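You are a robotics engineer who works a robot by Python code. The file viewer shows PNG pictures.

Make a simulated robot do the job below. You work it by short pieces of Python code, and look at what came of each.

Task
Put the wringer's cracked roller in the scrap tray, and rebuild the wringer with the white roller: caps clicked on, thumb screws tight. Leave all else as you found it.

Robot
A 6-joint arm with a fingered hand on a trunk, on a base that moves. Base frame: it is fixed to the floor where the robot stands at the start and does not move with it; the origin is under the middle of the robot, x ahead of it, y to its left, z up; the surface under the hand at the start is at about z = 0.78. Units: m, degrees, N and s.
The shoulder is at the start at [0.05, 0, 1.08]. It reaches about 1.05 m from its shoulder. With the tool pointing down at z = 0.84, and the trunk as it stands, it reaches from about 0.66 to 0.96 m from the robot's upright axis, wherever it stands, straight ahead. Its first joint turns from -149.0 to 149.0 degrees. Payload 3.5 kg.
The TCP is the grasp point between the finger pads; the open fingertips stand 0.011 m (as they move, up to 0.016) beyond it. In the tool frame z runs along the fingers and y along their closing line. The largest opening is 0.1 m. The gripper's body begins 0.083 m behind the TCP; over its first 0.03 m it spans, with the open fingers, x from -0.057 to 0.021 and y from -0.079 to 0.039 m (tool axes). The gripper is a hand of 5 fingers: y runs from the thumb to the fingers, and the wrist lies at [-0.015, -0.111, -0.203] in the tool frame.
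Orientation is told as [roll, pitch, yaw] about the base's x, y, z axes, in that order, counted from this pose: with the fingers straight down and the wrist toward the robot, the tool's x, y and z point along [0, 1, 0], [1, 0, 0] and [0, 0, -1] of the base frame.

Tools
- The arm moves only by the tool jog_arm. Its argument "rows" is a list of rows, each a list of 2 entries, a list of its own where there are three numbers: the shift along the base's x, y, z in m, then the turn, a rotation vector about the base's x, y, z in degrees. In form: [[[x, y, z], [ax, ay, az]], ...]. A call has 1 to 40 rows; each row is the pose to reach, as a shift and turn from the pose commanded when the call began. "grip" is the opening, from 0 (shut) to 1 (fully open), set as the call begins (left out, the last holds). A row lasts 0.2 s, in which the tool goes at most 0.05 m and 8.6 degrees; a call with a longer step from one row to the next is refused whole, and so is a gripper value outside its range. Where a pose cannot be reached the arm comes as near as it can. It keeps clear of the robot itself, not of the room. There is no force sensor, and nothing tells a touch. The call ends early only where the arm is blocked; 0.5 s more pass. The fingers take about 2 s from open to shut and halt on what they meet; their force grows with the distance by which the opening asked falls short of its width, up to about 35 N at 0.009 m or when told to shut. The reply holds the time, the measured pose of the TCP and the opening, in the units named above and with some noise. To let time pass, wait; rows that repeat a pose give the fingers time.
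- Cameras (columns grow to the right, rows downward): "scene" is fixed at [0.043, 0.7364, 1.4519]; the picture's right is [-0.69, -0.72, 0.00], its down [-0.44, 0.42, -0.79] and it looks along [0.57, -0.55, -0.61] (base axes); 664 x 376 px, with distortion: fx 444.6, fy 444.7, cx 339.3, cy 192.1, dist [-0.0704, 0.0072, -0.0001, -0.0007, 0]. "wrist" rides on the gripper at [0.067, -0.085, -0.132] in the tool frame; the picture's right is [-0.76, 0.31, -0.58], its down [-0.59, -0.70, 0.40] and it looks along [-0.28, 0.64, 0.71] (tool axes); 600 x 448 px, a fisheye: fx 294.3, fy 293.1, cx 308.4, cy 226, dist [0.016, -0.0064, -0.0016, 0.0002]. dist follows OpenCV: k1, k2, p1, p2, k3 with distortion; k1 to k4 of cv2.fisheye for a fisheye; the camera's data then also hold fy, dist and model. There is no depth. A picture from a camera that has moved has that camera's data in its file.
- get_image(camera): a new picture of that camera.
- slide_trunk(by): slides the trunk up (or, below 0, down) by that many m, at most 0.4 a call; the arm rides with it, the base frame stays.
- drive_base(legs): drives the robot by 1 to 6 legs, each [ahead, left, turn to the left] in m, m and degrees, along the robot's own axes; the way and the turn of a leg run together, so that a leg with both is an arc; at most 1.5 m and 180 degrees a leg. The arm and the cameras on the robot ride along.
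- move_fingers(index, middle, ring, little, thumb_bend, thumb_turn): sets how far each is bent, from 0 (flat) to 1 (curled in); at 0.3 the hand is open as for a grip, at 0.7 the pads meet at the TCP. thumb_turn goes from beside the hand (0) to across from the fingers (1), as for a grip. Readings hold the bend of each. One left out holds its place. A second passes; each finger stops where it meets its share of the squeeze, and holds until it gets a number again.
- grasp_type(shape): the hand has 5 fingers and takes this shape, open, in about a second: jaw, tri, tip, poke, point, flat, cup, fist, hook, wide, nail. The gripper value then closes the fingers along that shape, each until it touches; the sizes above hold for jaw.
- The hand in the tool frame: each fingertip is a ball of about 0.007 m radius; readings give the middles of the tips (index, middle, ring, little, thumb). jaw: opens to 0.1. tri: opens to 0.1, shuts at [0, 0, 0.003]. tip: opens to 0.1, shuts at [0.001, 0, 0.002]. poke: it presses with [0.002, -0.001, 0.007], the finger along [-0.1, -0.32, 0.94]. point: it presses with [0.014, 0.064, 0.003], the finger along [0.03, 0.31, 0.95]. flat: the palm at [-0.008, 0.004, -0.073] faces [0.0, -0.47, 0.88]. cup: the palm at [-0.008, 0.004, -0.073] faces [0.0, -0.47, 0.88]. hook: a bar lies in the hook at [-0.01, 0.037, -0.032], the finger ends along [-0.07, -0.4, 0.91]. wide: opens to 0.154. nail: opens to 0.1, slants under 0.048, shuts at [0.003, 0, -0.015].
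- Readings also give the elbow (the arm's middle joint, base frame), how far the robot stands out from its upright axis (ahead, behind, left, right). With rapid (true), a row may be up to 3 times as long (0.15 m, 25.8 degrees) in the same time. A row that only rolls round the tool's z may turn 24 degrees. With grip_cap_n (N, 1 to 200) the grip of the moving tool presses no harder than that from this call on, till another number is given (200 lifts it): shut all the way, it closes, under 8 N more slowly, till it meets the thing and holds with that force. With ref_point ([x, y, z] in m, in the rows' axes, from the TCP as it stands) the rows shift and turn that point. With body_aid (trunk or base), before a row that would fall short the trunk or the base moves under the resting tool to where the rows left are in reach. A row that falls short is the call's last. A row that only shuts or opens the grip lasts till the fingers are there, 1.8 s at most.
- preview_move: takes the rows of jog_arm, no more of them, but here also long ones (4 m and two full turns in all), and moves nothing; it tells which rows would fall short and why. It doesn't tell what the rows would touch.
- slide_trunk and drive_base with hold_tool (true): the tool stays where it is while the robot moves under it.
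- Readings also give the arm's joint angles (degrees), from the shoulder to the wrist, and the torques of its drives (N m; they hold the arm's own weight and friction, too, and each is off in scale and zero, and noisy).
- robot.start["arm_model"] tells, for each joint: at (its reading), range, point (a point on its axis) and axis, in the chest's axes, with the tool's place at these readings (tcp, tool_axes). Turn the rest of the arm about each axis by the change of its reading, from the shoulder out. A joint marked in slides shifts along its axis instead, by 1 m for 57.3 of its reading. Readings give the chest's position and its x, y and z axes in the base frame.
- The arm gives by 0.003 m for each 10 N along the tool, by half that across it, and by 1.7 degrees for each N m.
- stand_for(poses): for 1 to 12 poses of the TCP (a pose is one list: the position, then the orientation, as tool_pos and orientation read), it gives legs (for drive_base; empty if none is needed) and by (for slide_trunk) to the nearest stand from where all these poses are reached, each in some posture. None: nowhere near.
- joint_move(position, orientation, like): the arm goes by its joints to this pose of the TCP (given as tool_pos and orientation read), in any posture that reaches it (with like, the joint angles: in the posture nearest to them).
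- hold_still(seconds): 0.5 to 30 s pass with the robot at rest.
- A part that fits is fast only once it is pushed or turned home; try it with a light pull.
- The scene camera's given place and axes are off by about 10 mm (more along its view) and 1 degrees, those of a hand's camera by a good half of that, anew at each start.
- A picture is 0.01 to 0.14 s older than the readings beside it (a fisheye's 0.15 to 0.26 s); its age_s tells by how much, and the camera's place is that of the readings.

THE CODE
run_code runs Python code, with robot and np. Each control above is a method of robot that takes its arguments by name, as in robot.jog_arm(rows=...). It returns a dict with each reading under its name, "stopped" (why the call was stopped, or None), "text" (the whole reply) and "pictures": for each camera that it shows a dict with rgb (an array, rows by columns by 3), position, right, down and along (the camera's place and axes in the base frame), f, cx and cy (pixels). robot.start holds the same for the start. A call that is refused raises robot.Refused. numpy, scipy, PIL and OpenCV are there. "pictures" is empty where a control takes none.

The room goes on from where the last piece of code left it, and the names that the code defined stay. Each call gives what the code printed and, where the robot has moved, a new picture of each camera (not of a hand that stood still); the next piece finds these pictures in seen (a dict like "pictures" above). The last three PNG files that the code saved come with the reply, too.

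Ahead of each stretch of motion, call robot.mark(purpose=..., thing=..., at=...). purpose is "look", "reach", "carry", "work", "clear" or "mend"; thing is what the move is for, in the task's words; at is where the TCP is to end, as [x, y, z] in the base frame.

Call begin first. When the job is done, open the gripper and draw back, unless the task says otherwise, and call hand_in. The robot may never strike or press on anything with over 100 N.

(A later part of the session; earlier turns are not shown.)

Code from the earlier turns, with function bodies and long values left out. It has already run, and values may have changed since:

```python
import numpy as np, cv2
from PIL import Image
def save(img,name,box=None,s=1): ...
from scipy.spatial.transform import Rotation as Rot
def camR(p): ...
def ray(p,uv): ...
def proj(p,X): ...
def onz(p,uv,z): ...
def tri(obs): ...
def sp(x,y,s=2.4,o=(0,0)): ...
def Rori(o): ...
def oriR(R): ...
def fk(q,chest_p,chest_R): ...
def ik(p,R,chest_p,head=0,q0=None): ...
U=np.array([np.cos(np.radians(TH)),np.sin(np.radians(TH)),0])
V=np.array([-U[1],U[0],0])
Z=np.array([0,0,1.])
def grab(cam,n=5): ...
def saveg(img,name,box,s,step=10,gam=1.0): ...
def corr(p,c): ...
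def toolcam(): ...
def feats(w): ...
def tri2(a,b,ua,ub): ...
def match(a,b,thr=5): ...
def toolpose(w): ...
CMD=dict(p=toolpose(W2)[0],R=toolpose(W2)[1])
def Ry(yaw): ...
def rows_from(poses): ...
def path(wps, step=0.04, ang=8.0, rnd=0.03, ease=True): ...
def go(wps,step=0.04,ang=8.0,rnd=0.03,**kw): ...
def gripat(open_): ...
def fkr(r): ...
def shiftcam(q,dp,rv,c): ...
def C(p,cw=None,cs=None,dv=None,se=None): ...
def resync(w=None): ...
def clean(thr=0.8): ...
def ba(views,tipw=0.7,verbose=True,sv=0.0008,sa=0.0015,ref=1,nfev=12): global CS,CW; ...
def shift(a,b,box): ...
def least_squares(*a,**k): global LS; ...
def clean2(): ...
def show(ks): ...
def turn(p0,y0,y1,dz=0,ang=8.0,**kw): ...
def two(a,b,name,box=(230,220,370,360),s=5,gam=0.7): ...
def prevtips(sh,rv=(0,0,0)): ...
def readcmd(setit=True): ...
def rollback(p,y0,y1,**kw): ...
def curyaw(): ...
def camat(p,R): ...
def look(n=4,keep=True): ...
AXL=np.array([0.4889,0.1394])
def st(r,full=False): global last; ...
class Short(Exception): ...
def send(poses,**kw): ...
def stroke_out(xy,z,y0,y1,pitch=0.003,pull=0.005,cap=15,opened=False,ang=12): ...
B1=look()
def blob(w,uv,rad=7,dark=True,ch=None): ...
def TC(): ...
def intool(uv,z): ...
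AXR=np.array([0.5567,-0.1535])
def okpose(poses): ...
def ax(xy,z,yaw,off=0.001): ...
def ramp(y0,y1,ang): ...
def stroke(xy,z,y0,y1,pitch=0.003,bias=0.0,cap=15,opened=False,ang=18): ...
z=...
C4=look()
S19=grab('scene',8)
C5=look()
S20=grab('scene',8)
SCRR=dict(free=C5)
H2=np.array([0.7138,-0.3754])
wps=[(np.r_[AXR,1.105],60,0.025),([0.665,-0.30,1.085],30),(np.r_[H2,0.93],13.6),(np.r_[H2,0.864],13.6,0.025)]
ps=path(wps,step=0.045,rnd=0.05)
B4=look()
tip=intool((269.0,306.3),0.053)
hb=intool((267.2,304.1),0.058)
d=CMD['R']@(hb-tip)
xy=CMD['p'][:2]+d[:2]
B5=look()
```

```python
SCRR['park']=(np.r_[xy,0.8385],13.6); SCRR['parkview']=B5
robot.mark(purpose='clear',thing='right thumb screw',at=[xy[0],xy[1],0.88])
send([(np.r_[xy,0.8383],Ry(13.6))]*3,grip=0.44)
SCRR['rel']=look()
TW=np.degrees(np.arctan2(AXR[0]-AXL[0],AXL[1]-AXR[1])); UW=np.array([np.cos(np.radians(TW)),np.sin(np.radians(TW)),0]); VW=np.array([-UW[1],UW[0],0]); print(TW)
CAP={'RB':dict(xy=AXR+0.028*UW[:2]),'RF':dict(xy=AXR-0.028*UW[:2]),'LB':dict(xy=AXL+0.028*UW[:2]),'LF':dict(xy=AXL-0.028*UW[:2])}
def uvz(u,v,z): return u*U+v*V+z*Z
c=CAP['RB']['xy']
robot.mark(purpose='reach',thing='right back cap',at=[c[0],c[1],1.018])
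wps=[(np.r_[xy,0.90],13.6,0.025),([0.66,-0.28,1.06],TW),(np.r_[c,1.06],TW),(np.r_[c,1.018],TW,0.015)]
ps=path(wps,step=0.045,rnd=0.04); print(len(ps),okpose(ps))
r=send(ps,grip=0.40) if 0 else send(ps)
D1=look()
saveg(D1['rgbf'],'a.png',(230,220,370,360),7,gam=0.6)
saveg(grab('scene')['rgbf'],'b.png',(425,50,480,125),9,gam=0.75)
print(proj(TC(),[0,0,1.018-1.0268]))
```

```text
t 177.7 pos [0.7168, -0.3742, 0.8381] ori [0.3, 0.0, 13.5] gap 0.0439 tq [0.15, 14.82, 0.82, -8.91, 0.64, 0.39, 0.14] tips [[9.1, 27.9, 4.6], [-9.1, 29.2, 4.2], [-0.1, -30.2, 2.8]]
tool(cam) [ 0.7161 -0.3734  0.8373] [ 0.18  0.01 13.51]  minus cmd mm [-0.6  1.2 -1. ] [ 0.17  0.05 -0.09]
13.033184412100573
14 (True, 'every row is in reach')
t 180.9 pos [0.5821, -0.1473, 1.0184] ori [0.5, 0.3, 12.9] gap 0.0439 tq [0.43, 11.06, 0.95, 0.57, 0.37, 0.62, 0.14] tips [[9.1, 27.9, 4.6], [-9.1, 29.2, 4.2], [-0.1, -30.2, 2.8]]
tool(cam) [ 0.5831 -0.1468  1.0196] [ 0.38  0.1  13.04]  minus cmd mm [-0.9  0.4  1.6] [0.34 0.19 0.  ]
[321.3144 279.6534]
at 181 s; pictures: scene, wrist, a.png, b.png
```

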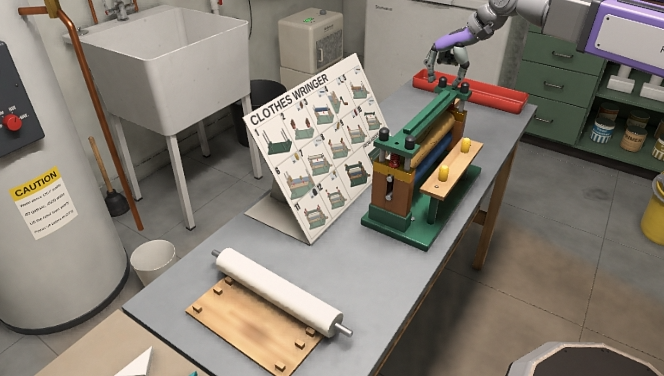

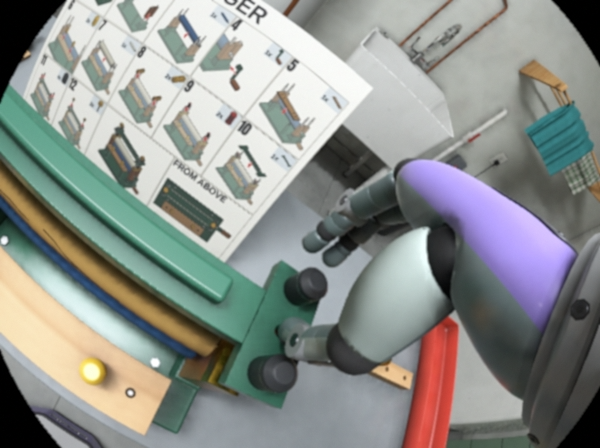

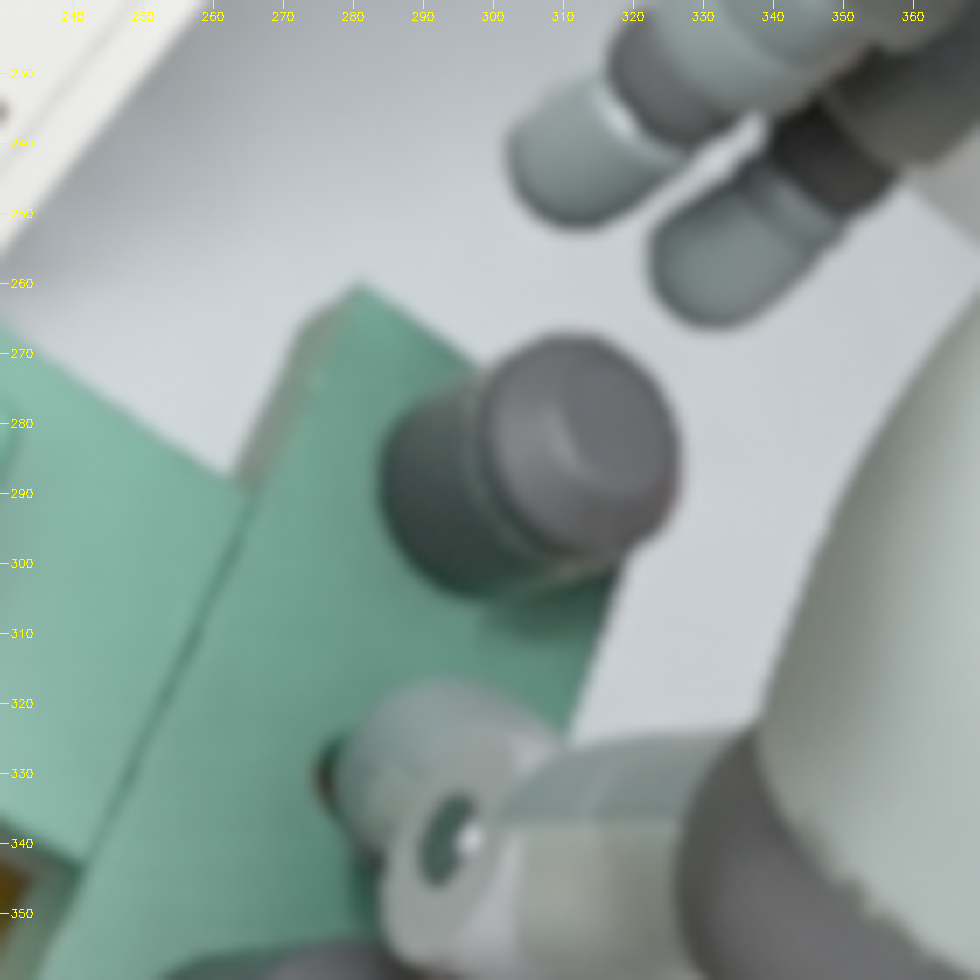

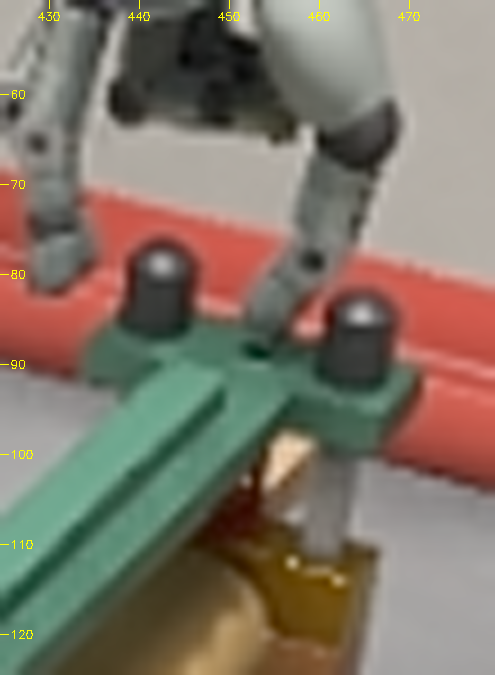

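```python
def circ3(c,r,n=48,a=np.array([1.,0,0]),b=np.array([0,1.,0])):
    t=np.linspace(0,2*np.pi,n+1); return np.array(c)+r*(np.cos(t)[:,None]*a+np.sin(t)[:,None]*b)
def overlay(w,cam,curves,box,s,name=None,gam=0.6,col=(255,0,0)):
    im=saveg(w['rgbf'],None,box,s,gam=gam)
    for cv in curves:
        uv=(proj(cam,np.array(cv)).reshape(-1,2)-np.array(box[:2])+.5)*s-.5
        cv2.polylines(im,[np.round(uv*16).astype(np.int32)],False,col,1,cv2.LINE_AA,4)
    if name: Image.fromarray(im).save(name)
    return im
for zt in (-0.0088,-0.0078,-0.0065): print(zt,intool((317,280.3),zt))
c0=intool((317,280.3),-0.0075)
overlay(D1,TC(),[circ3(c0,0.0052),circ3(c0+[0,0,0.0055],0.009),circ3(c0+[0,0,0.0235],0.009)],(260,250,350,320),12,'a.png');
```

```text
-0.0088 [ 0.0024 -0.002  -0.0088]
-0.0078 [ 0.0019 -0.0013 -0.0078]
-0.0065 [ 0.0012 -0.0005 -0.0065]
at 181 s; pictures: a.png
```

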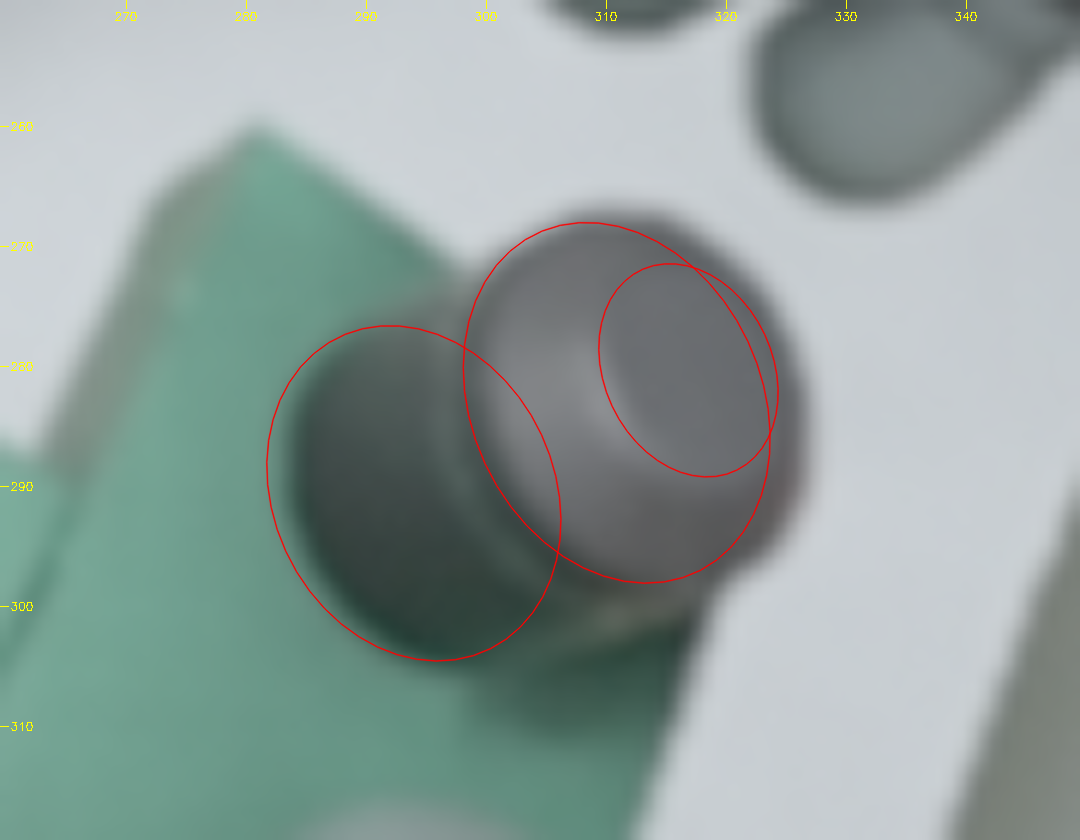

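```python
robot.mark(purpose='work',thing='right back cap',at=[c[0],c[1],1.05])
send([(CMD['p'],CMD['R'])],grip=0.0,grip_cap_n=22)
D2=look()
p0=CMD['p'].copy()
r=send([(p0+[0,0,d],CMD['R']) for d in (0.003,0.006,0.009,0.012)])
D3=look()
two(D2,D3,'a.png',gam=0.6)
saveg(grab('scene')['rgbf'],'b.png',(425,50,480,125),9,gam=0.75)
```

```text
t 182.9 pos [0.5821, -0.1475, 1.0182] ori [0.5, 0.3, 12.9] gap 0.0142 tq [-0.18, 12.0, 0.58, 0.88, 0.6, 0.74, 0.2] tips [[8.9, 12.6, 2.6], [-7.8, 12.4, 4.6], [1.4, -13.9, 1.7]]
tool(cam) [ 0.5831 -0.147   1.0193] [ 0.35  0.1  13.05]  minus cmd mm [-0.8  0.2  1.3] [0.32 0.18 0.01]
t 184.4 pos [0.5843, -0.1472, 1.0309] ori [0.4, 0.3, 12.9] gap 0.0125 tq [0.44, 10.1, 0.73, 1.94, 0.5, 0.66, 0.12] tips [[8.1, 12.4, 3.4], [-9.5, 11.4, 2.5], [1.4, -13.9, 1.7]]
tool(cam) [ 0.5842 -0.146   1.0298] [ 0.37  0.13 12.99]  minus cmd mm [ 0.2  1.2 -0.2] [ 0.33  0.21 -0.05]
at 184 s; pictures: scene, wrist, a.png, b.png
```

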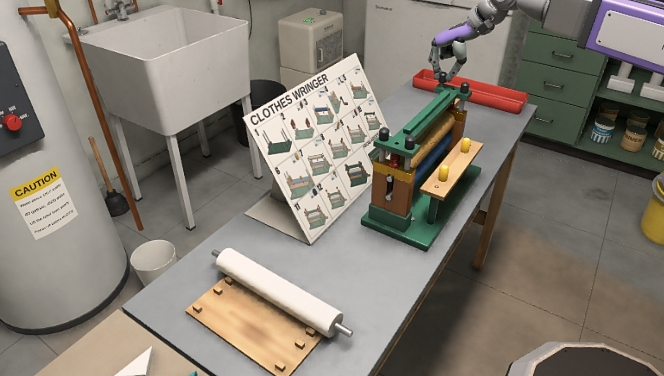

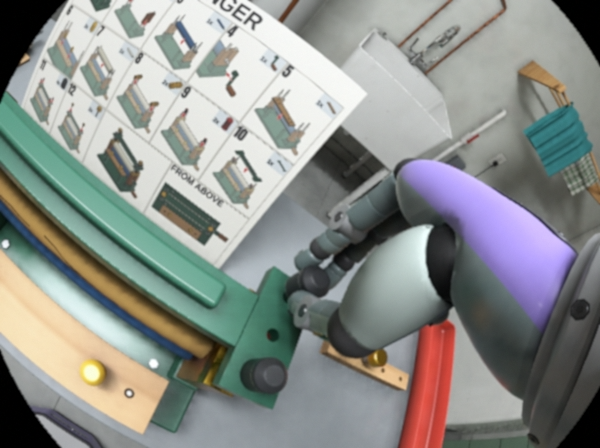

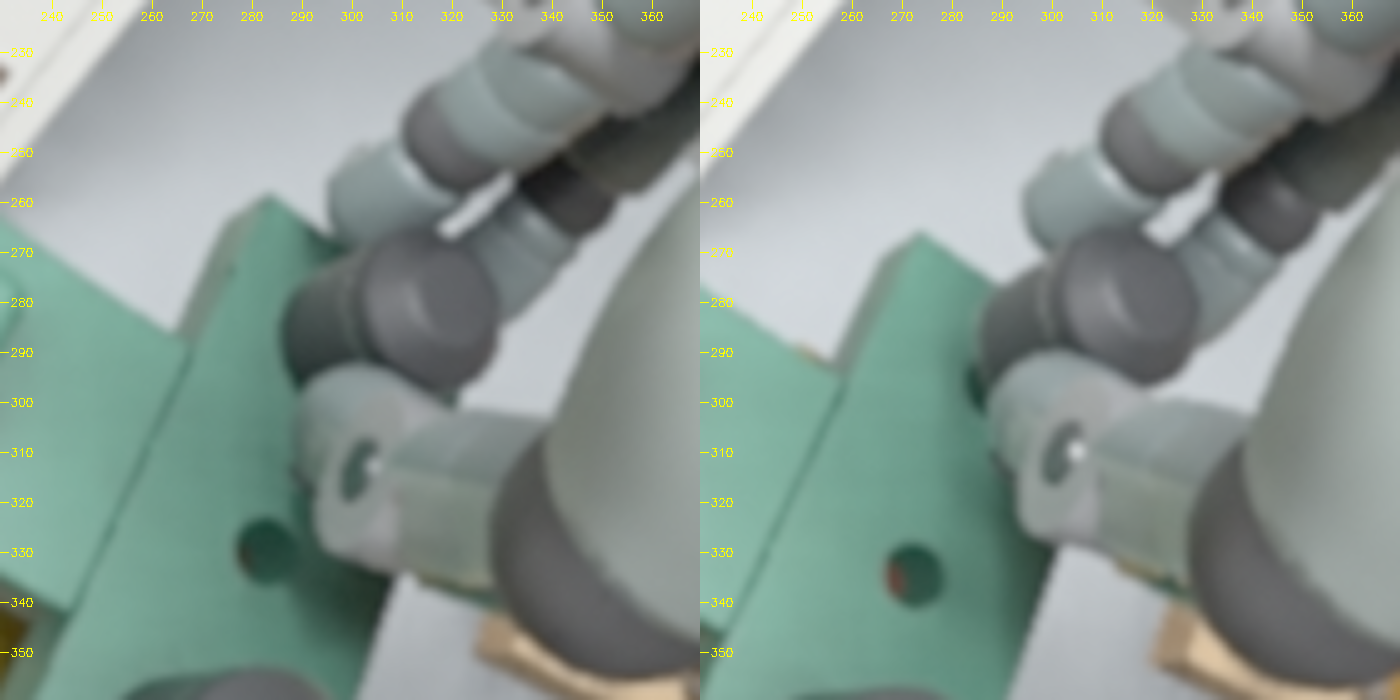

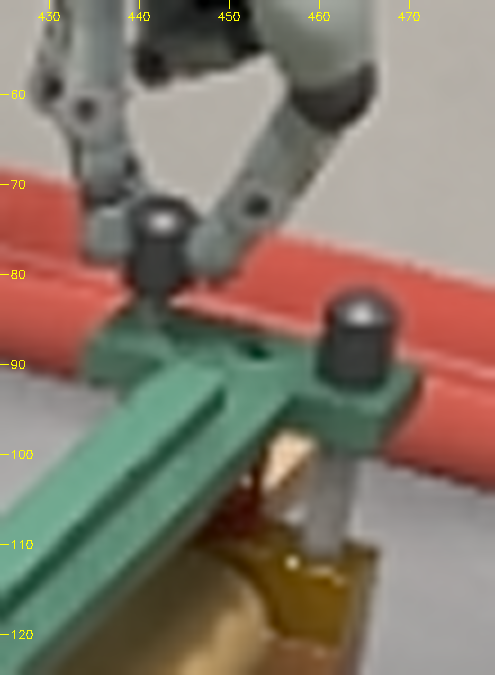

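```python
CAP['RB']['grip']=D3
def carry_down(xy0,ztop,park,zdown,yaw,mid=None):
    wps=[(np.r_[xy0,ztop],None,0.02)]
    if mid is not None: wps+=[(m,yaw) for m in mid]
    wps+=[(np.r_[park,zdown+0.07],yaw),(np.r_[park,zdown+0.008],yaw,0.03)]
    ps=path(wps,step=0.045,rnd=0.035); ok=okpose(ps); 
    if not ok[0]: print(ok); raise Short(ok[1])
    return send(ps)
pk=uvz(0.525,-0.455,0)[:2]; CAP['RB']['park']=pk
robot.mark(purpose='carry',thing='right back cap',at=[pk[0],pk[1],0.795])
r=carry_down(c,1.065,pk,0.795,TW,mid=[uvz(0.53,-0.42,1.04)])
E1=look()
r=send([(np.r_[pk,z_],Ry(TW)) for z_ in (0.798,0.795,0.7935)])
E2=look()
two(E1,E2,'a.png',gam=0.6)
```

```text
t 187.3 pos [0.6166, -0.3169, 0.8027] ori [0.4, 0.0, 13.0] gap 0.0104 tq [0.62, 12.29, 1.45, -12.92, 0.56, 0.49, 0.23] tips [[8.8, 10.3, 3.0], [-8.5, 13.6, 4.0], [-6.4, -12.0, 0.5]]
tool(cam) [ 0.6185 -0.3161  0.8029] [ 0.29 -0.   13.13]  minus cmd mm [ 1.2  2.6 -0.1] [0.28 0.06 0.1 ]
t 188.4 pos [0.6177, -0.3189, 0.7942] ori [0.4, -0.1, 13.0] gap 0.011 tq [0.4, 11.19, 0.76, -12.25, 0.52, 0.29, 0.14] tips [[9.7, 12.5, 3.0], [-5.2, 9.5, 2.4], [3.3, -13.3, 2.5]]
tool(cam) [ 0.6169 -0.3177  0.7946] [ 0.24 -0.06 13.05]  minus cmd mm [-0.4  1.1  1.1] [ 0.25 -0.01  0.02]
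at 188 s; pictures: scene, wrist, a.png
```

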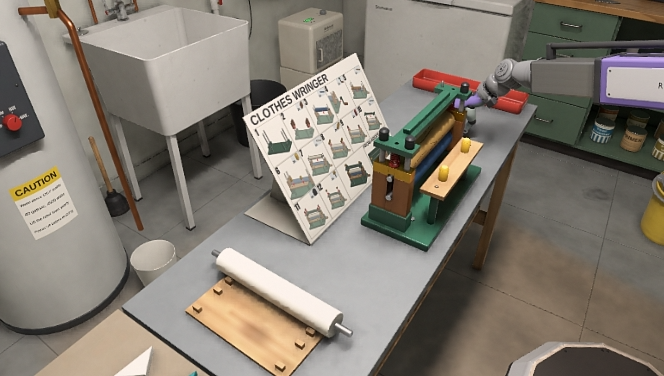

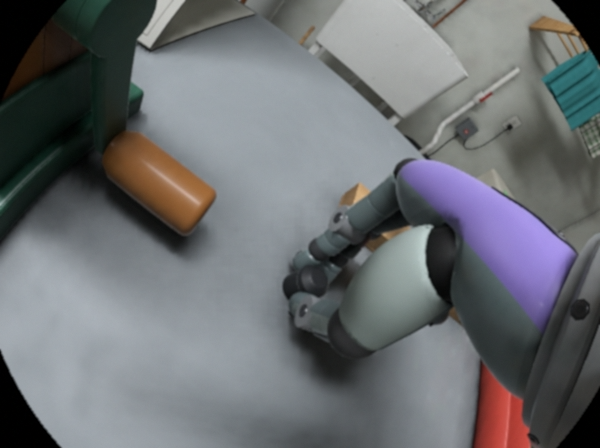

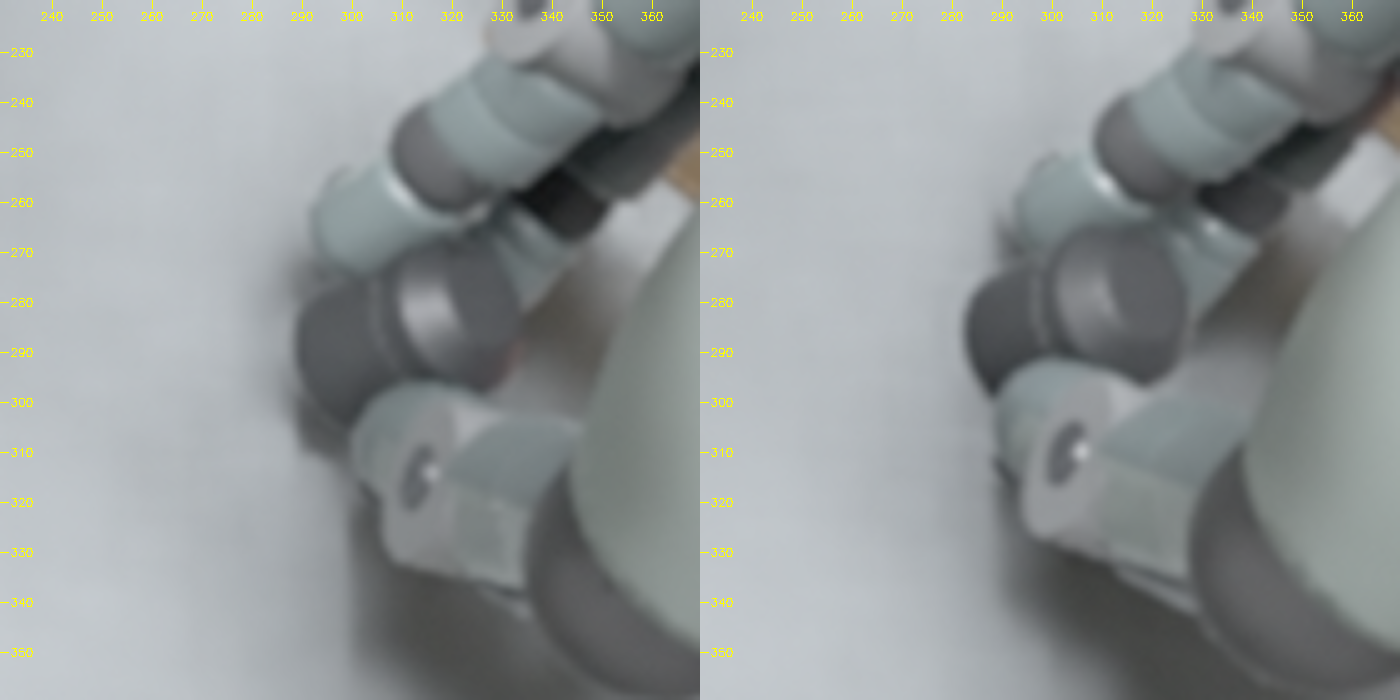

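```python
robot.mark(purpose='clear',thing='right back cap',at=[pk[0],pk[1],0.84])
r=send([(CMD['p'],CMD['R'])],grip=0.40)
E3=look()
two(E2,E3,'a.png',gam=0.6)
```

```text
t 190.1 pos [0.6177, -0.3188, 0.7941] ori [0.4, 0.0, 13.0] gap 0.0399 tq [0.29, 12.35, 0.63, -12.17, 0.49, 0.34, 0.28] tips [[8.0, 26.9, 4.3], [-7.5, 26.2, 2.4], [-0.2, -27.6, 3.2]]
tool(cam) [ 0.6168 -0.3176  0.7945] [ 0.26 -0.04 13.05]  minus cmd mm [-0.5  1.2  1. ] [0.26 0.02 0.02]
at 190 s; pictures: scene, wrist, a.png
```

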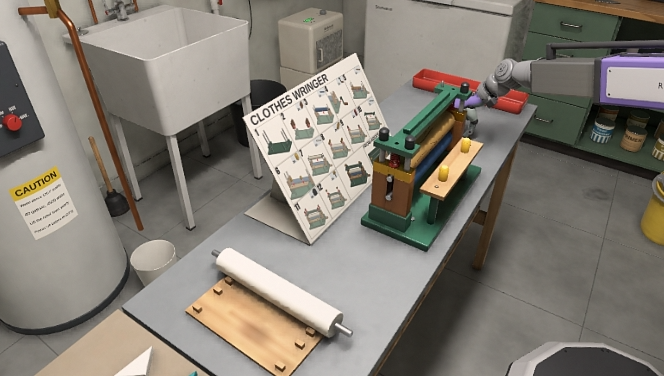

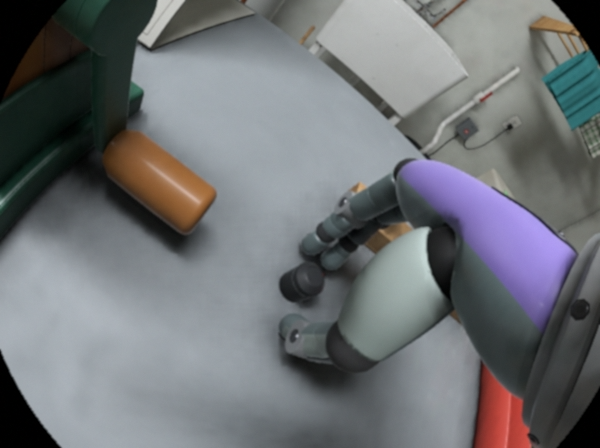

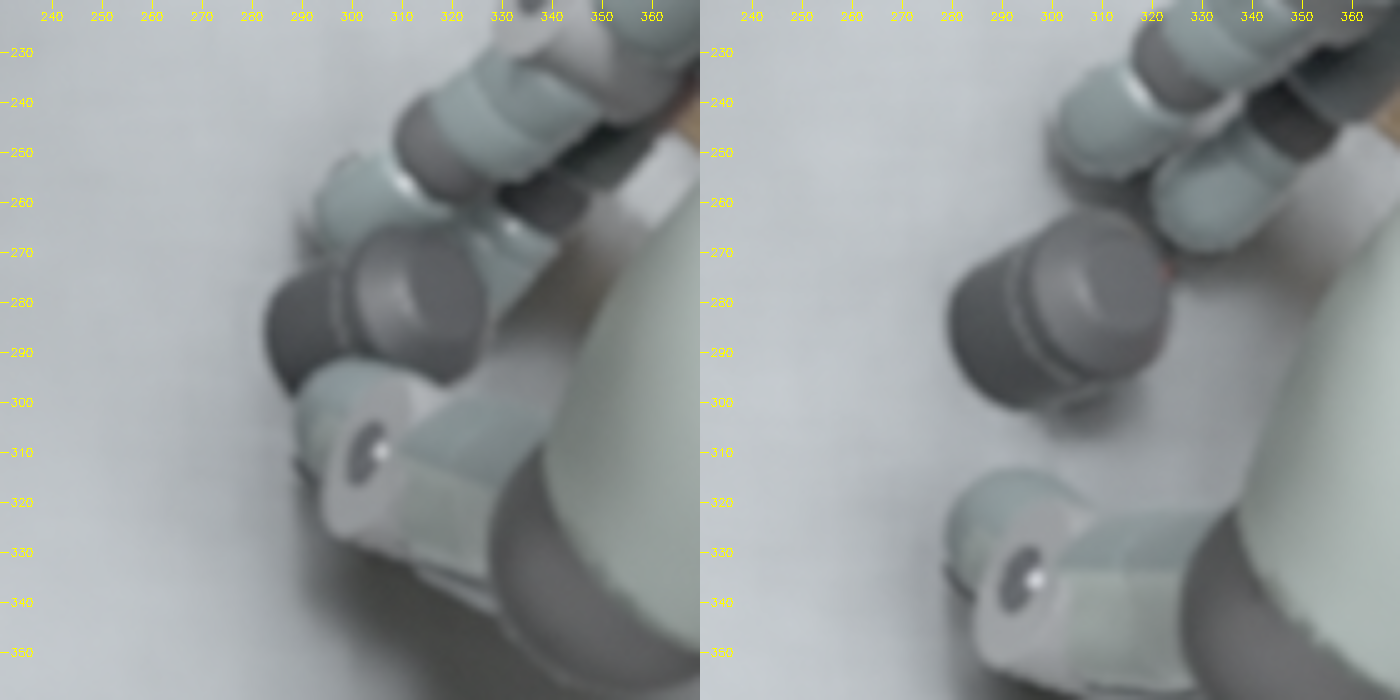

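```python
CAP['RB']['rel']=E3
c=CAP['RF']['xy']
robot.mark(purpose='reach',thing='right front cap',at=[c[0],c[1],1.018])
CMD['R']=Rot.from_rotvec(np.radians([0.27,0.05,0])).as_matrix()@CMD['R']
wps=[(np.r_[pk,0.84],TW,0.025),(uvz(0.50,-0.42,1.04),TW),(np.r_[c,1.065],TW),(np.r_[c,1.0178],TW,0.015)]
ps=path(wps,step=0.045,rnd=0.035); print(len(ps),okpose(ps))
r=send(ps)
D4=look()
robot.mark(purpose='work',thing='right front cap',at=[c[0],c[1],1.05])
send([(CMD['p'],CMD['R'])],grip=0.0,grip_cap_n=14)
p0=CMD['p'].copy()
r=send([(p0+[0,0,d],CMD['R']) for d in (0.003,0.006,0.009,0.012)])
D5=look()
two(D4,D5,'a.png',gam=0.6)
saveg(grab('scene')['rgbf'],'b.png',(425,50,480,125),9,gam=0.75)
```

```text
14 (True, 'every row is in reach')
t 194.0 pos [0.5287, -0.1601, 1.0173] ori [0.1, -0.1, 13.0] gap 0.0398 tq [0.81, 10.05, 0.49, 0.3, 0.46, 0.7, 0.1] tips [[8.9, 26.8, 4.0], [-7.5, 26.2, 2.4], [-0.2, -27.6, 3.2]]
tool(cam) [ 0.5295 -0.1608  1.0173] [ 0.01 -0.17 13.1 ]  minus cmd mm [ 0.  -1.  -0.5] [ 0.05 -0.16  0.06]
t 196.2 pos [0.5275, -0.1617, 1.0174] ori [0.1, -0.1, 13.1] gap 0.0145 tq [-0.72, 10.38, 0.33, 2.98, 0.88, 1.03, 0.25] tips [[8.9, 14.2, 3.6], [-8.6, 12.5, 2.8], [0.4, -12.9, 1.9]]
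t 197.4 pos [0.5283, -0.1617, 1.0297] ori [0.1, -0.1, 13.0] gap 0.0144 tq [-0.78, 10.28, 1.44, 3.54, 0.65, 0.79, 0.24] tips [[7.8, 16.0, 3.0], [-7.9, 11.1, 3.2], [-0.1, -11.8, 2.0]]
tool(cam) [ 0.5285 -0.1606  1.0292] [ 0.04 -0.01 13.01]  minus cmd mm [-0.9 -0.8 -0.6] [ 0.05 -0.   -0.02]
at 197 s; pictures: scene, wrist, a.png, b.png
```

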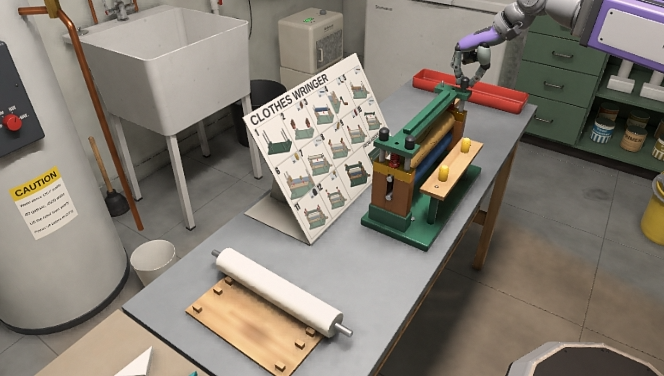

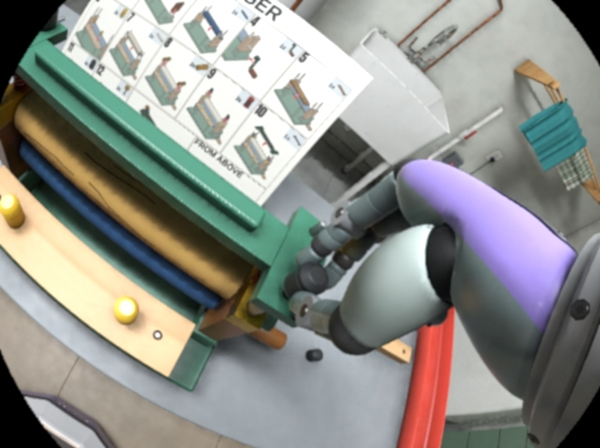

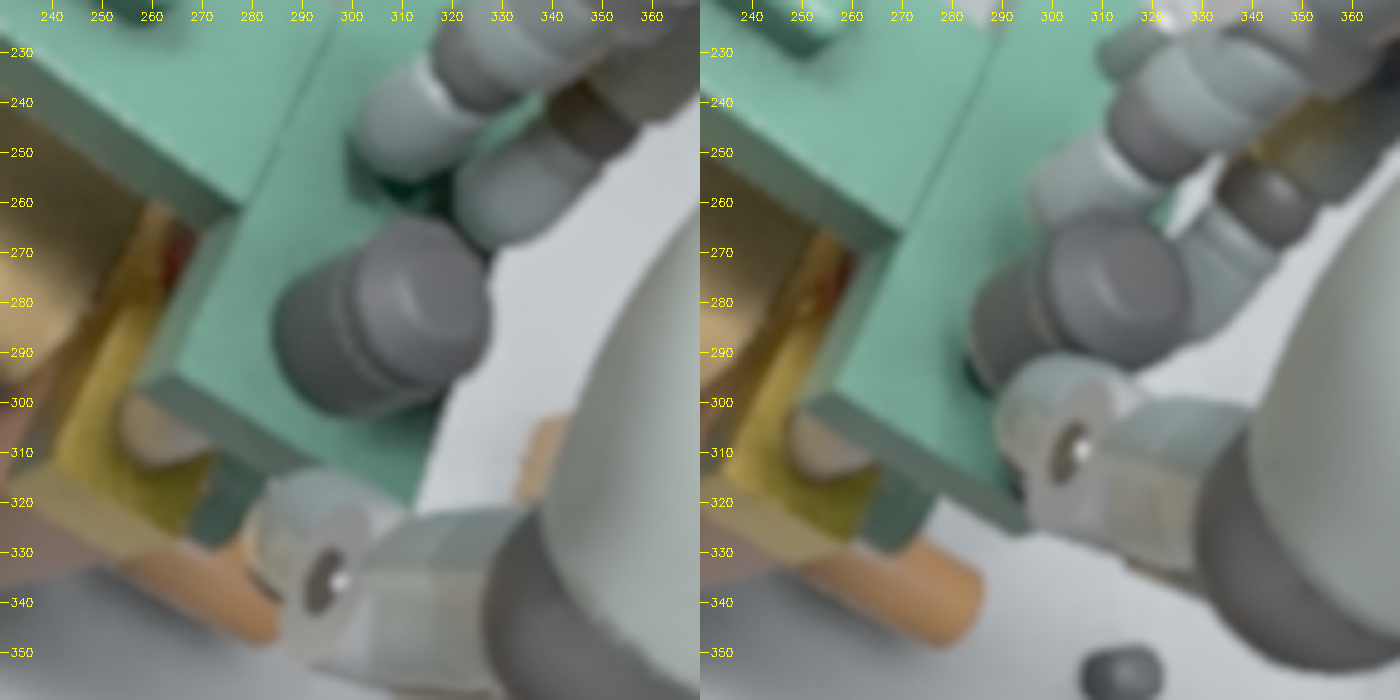

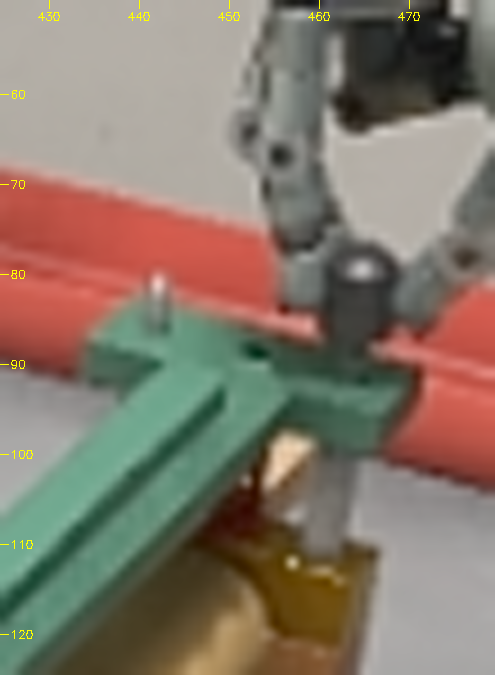

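```python
CAP['RF']['grip']=D5; CAP['RF']['open']=D4; CAP['RB']['open']=D1
def park_cap(k,pk,mid,ztouch=0.7938,yaw=None):
    yaw=TW if yaw is None else yaw
    CAP[k]['park']=pk; CAP[k]['yaw']=yaw
    wps=[(np.r_[CAP[k]['xy'],1.065],None,0.02)]+[(m,yaw) for m in mid]+[(np.r_[pk,0.86],yaw),(np.r_[pk,0.803],yaw,0.03),(np.r_[pk,ztouch],yaw,0.004)]
    ps=path(wps,step=0.045,rnd=0.035); ok=okpose(ps)
    if not ok[0]: raise Short(ok[1])
    send(ps,grip_cap_n=8)
    a=look()
    robot.mark(purpose='clear',thing='cap',at=[pk[0],pk[1],0.84])
    send([(CMD['p'],CMD['R'])],grip=0.40)
    b=look(); CAP[k]['rel']=b
    return a,b
pk=uvz(0.525,-0.50,0)[:2]
robot.mark(purpose='carry',thing='right front cap',at=[pk[0],pk[1],0.794])
a,b=park_cap('RF',pk,[uvz(0.51,-0.44,1.04)])
two(a,b,'a.png',box=(200,200,370,360),s=4,gam=0.6)
```

```text
t 200.7 pos [0.6286, -0.3631, 0.7941] ori [0.2, -0.1, 13.0] gap 0.0138 tq [-0.1, 11.55, 0.84, -11.95, 0.55, 0.29, 0.15] tips [[7.9, 15.1, 2.1], [-7.9, 11.1, 3.2], [-0.8, -13.6, 2.8]]
tool(cam) [ 0.628  -0.3621  0.7938] [ 0.06 -0.17 12.98]  minus cmd mm [ 0.2  0.4 -0. ] [ 0.09 -0.15 -0.06]
t 202.4 pos [0.6287, -0.3631, 0.7938] ori [0.1, -0.1, 13.0] gap 0.0415 tq [-0.12, 13.22, 1.17, -13.02, 0.67, 0.34, 0.17] tips [[9.1, 27.3, 4.7], [-8.7, 26.7, 3.1], [0.0, -27.8, 3.2]]
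tool(cam) [ 0.6281 -0.3621  0.7935] [ 0.05 -0.15 12.99]  minus cmd mm [ 0.3  0.4 -0.3] [ 0.08 -0.14 -0.04]
at 202 s; pictures: scene, wrist, a.png
```

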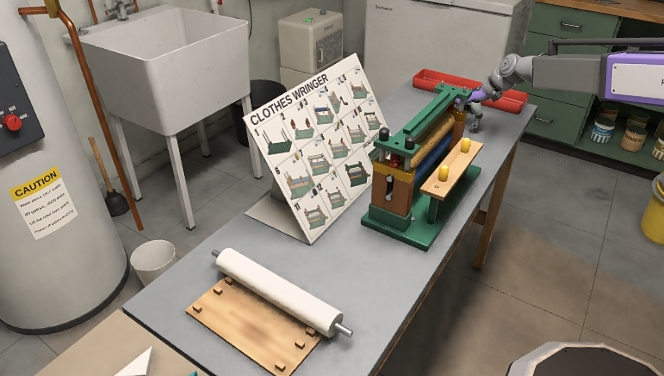

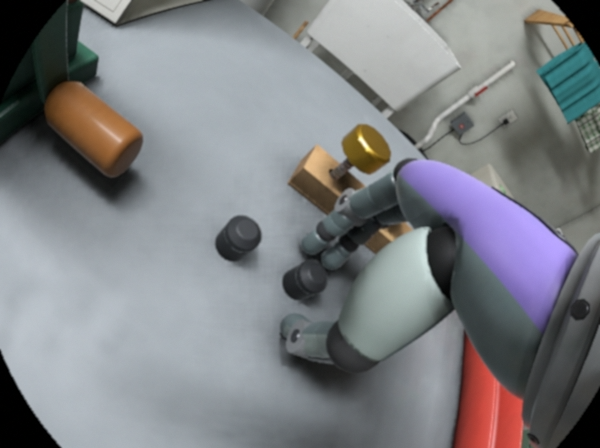

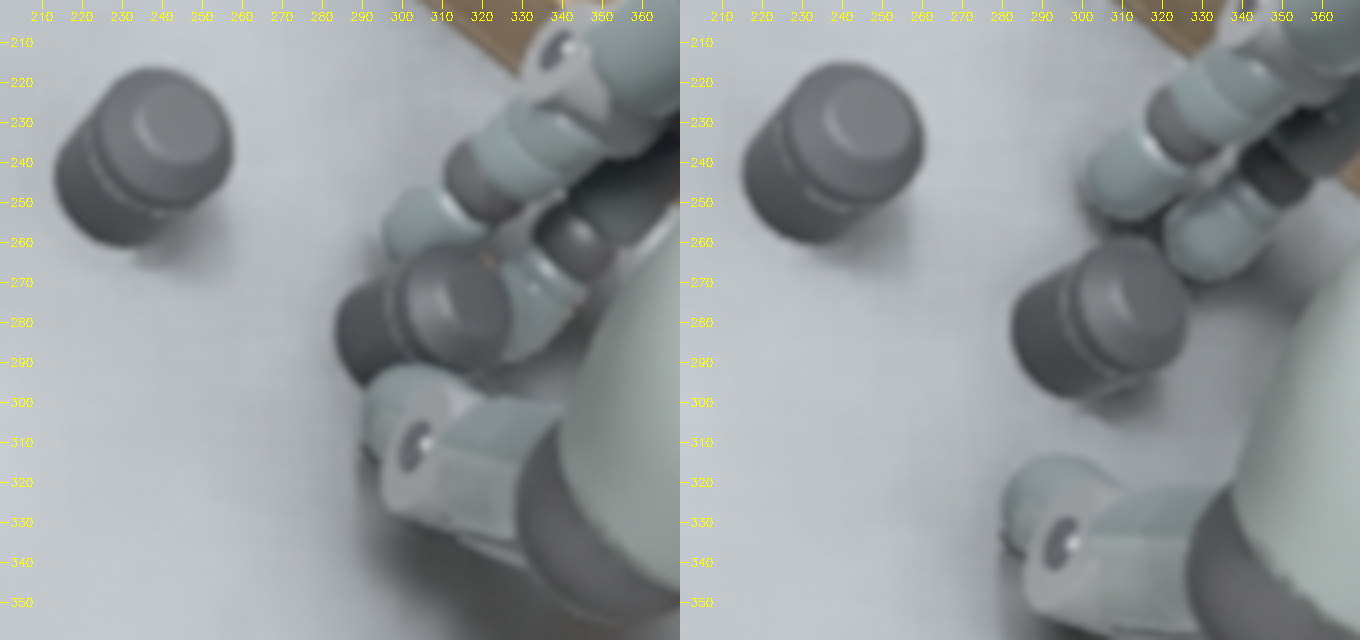

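```python
def pull_cap(k,wps,name):
    c=CAP[k]['xy']
    robot.mark(purpose='reach',thing=name,at=[c[0],c[1],1.018])
    ps=path(wps+[(np.r_[c,1.065],TW),(np.r_[c,1.018],TW,0.015)],step=0.048,rnd=0.035); ok=okpose(ps)
    if not ok[0]: raise Short(ok[1])
    send(ps); CAP[k]['open']=look()
    robot.mark(purpose='work',thing=name,at=[c[0],c[1],1.05])
    send([(CMD['p'],CMD['R'])],grip=0.0,grip_cap_n=14)
    p0=CMD['p'].copy()
    send([(p0+[0,0,d],CMD['R']) for d in (0.003,0.006,0.009,0.012)])
    CAP[k]['grip']=look()
    two(CAP[k]['open'],CAP[k]['grip'],'a.png',gam=0.6)
    saveg(grab('scene')['rgbf'],'b.png',(360,90,440,180),8,gam=0.75)
pull_cap('LB',[(np.r_[pk,0.84],TW,0.025),(uvz(0.525,-0.44,1.03),TW),(uvz(0.53,-0.33,1.08),TW),(uvz(0.535,-0.06,1.08),TW)],'left back cap')
```

```text
t 207.1 pos [0.5158, 0.146, 1.0171] ori [0.1, -0.1, 13.0] gap 0.0415 tq [-0.21, 11.46, 0.89, 0.57, -0.12, 0.5, 0.24] tips [[9.1, 27.3, 4.7], [-8.7, 26.7, 3.1], [0.0, -27.8, 3.2]]
tool(cam) [0.5171 0.1463 1.0163] [ 0.07 -0.11 13.18]  minus cmd mm [ 0.9  0.6 -1.7] [ 0.1  -0.09  0.15]
t 210.0 pos [0.5156, 0.1457, 1.0171] ori [0.1, -0.1, 13.1] gap 0.0146 tq [1.91, 11.09, 0.78, -0.72, -0.54, 0.55, 0.04] tips [[9.0, 13.8, 3.3], [-8.3, 13.0, 3.3], [0.7, -13.6, 3.3]]
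t 211.3 pos [0.5164, 0.1449, 1.0308] ori [0.1, -0.1, 13.0] gap 0.0105 tq [0.07, 11.06, 1.18, 0.82, -0.03, 0.54, 0.21] tips [[9.4, 11.1, 3.5], [-9.0, 12.6, 4.1], [-0.2, -13.9, 2.7]]
tool(cam) [0.5169 0.1458 1.0292] [-0.05 -0.14 12.93]  minus cmd mm [ 0.7  0.1 -0.8] [-0.01 -0.14 -0.1 ]
at 211 s; pictures: scene, wrist, a.png, b.png
```

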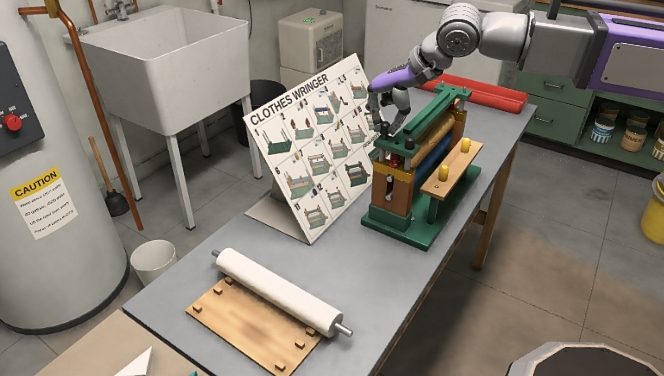

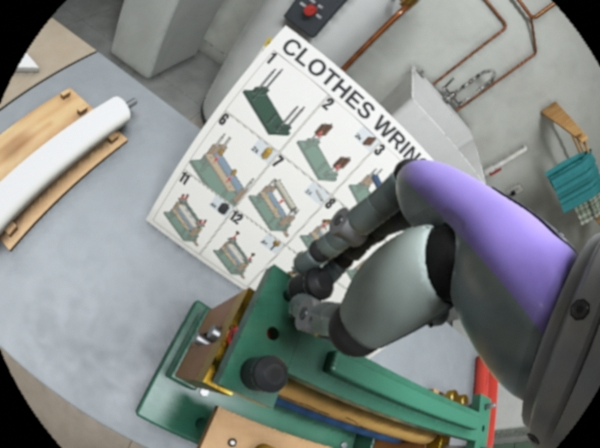

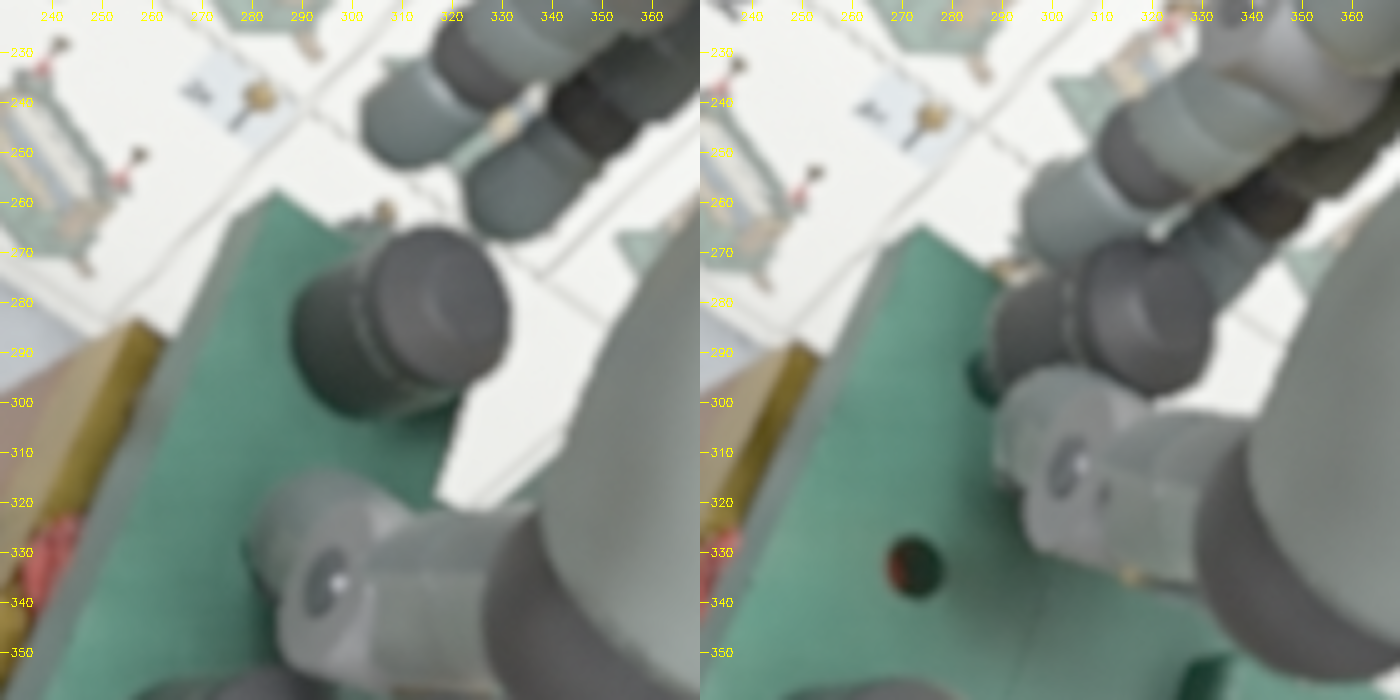

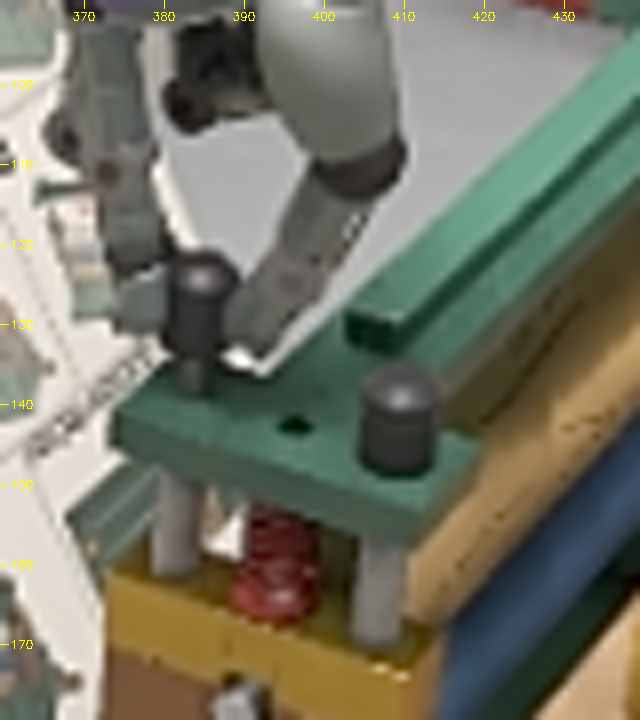

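```python
pk=uvz(0.555,0.135,0)[:2]
robot.mark(purpose='carry',thing='left back cap',at=[pk[0],pk[1],0.794])
a,b=park_cap('LB',pk,[uvz(0.55,0.125,1.05)])
two(a,b,'c.png',box=(230,220,370,360),s=4,gam=0.6)
pull_cap('LF',[(np.r_[pk,0.84],TW,0.025),(uvz(0.52,0.125,1.05),TW)],'left front cap')
```

```text
t 214.3 pos [0.5066, 0.2605, 0.7933] ori [0.1, -0.1, 13.0] gap 0.0115 tq [0.02, 12.36, 0.85, -13.2, -0.11, 0.41, 0.21] tips [[7.6, 12.8, 3.3], [-9.0, 12.6, 4.1], [0.1, -14.5, 3.3]]
tool(cam) [0.5081 0.263  0.7938] [-0.05 -0.21 13.03]  minus cmd mm [ 0.4  1.3 -0. ] [ 0.   -0.21 -0.  ]
t 216.0 pos [0.5066, 0.2605, 0.7934] ori [0.1, -0.1, 13.0] gap 0.039 tq [0.29, 12.43, 0.65, -13.02, -0.17, 0.38, 0.18] tips [[9.0, 26.8, 3.7], [-10.0, 27.5, 4.3], [-0.1, -27.7, 2.8]]
tool(cam) [0.508  0.263  0.7939] [-0.06 -0.2  13.03]  minus cmd mm [0.3 1.3 0.1] [-0.01 -0.21 -0.  ]
t 219.1 pos [0.4617, 0.1352, 1.0185] ori [0.1, -0.1, 13.0] gap 0.0393 tq [0.13, 9.85, 1.34, 0.02, -0.08, 0.58, 0.06] tips [[7.7, 27.0, 4.4], [-10.0, 27.5, 4.3], [-0.1, -27.7, 2.8]]
tool(cam) [0.4635 0.1342 1.0176] [-0.09 -0.13 13.05]  minus cmd mm [ 1.9  1.2 -0.4] [-0.06 -0.15  0.02]
t 220.7 pos [0.4613, 0.1319, 1.0177] ori [0.1, -0.1, 13.0] gap 0.0151 tq [0.73, 9.79, 1.13, -0.7, 0.01, 0.52, 0.19] tips [[9.2, 13.0, 2.8], [-7.7, 13.1, 4.7], [0.2, -17.1, 3.1]]
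t 222.0 pos [0.461, 0.1343, 1.0296] ori [0.0, -0.1, 13.0] gap 0.01 tq [-0.52, 9.89, 0.6, -0.83, 0.23, 0.54, 0.19] tips [[8.2, 11.6, 2.8], [-8.1, 11.5, 3.4], [0.3, -15.2, 3.3]]
tool(cam) [0.4622 0.1342 1.029 ] [-0.01 -0.08 13.05]  minus cmd mm [ 0.6  1.1 -1. ] [ 0.01 -0.08  0.02]
at 222 s; pictures: scene, wrist, c.png, a.png, b.png
```

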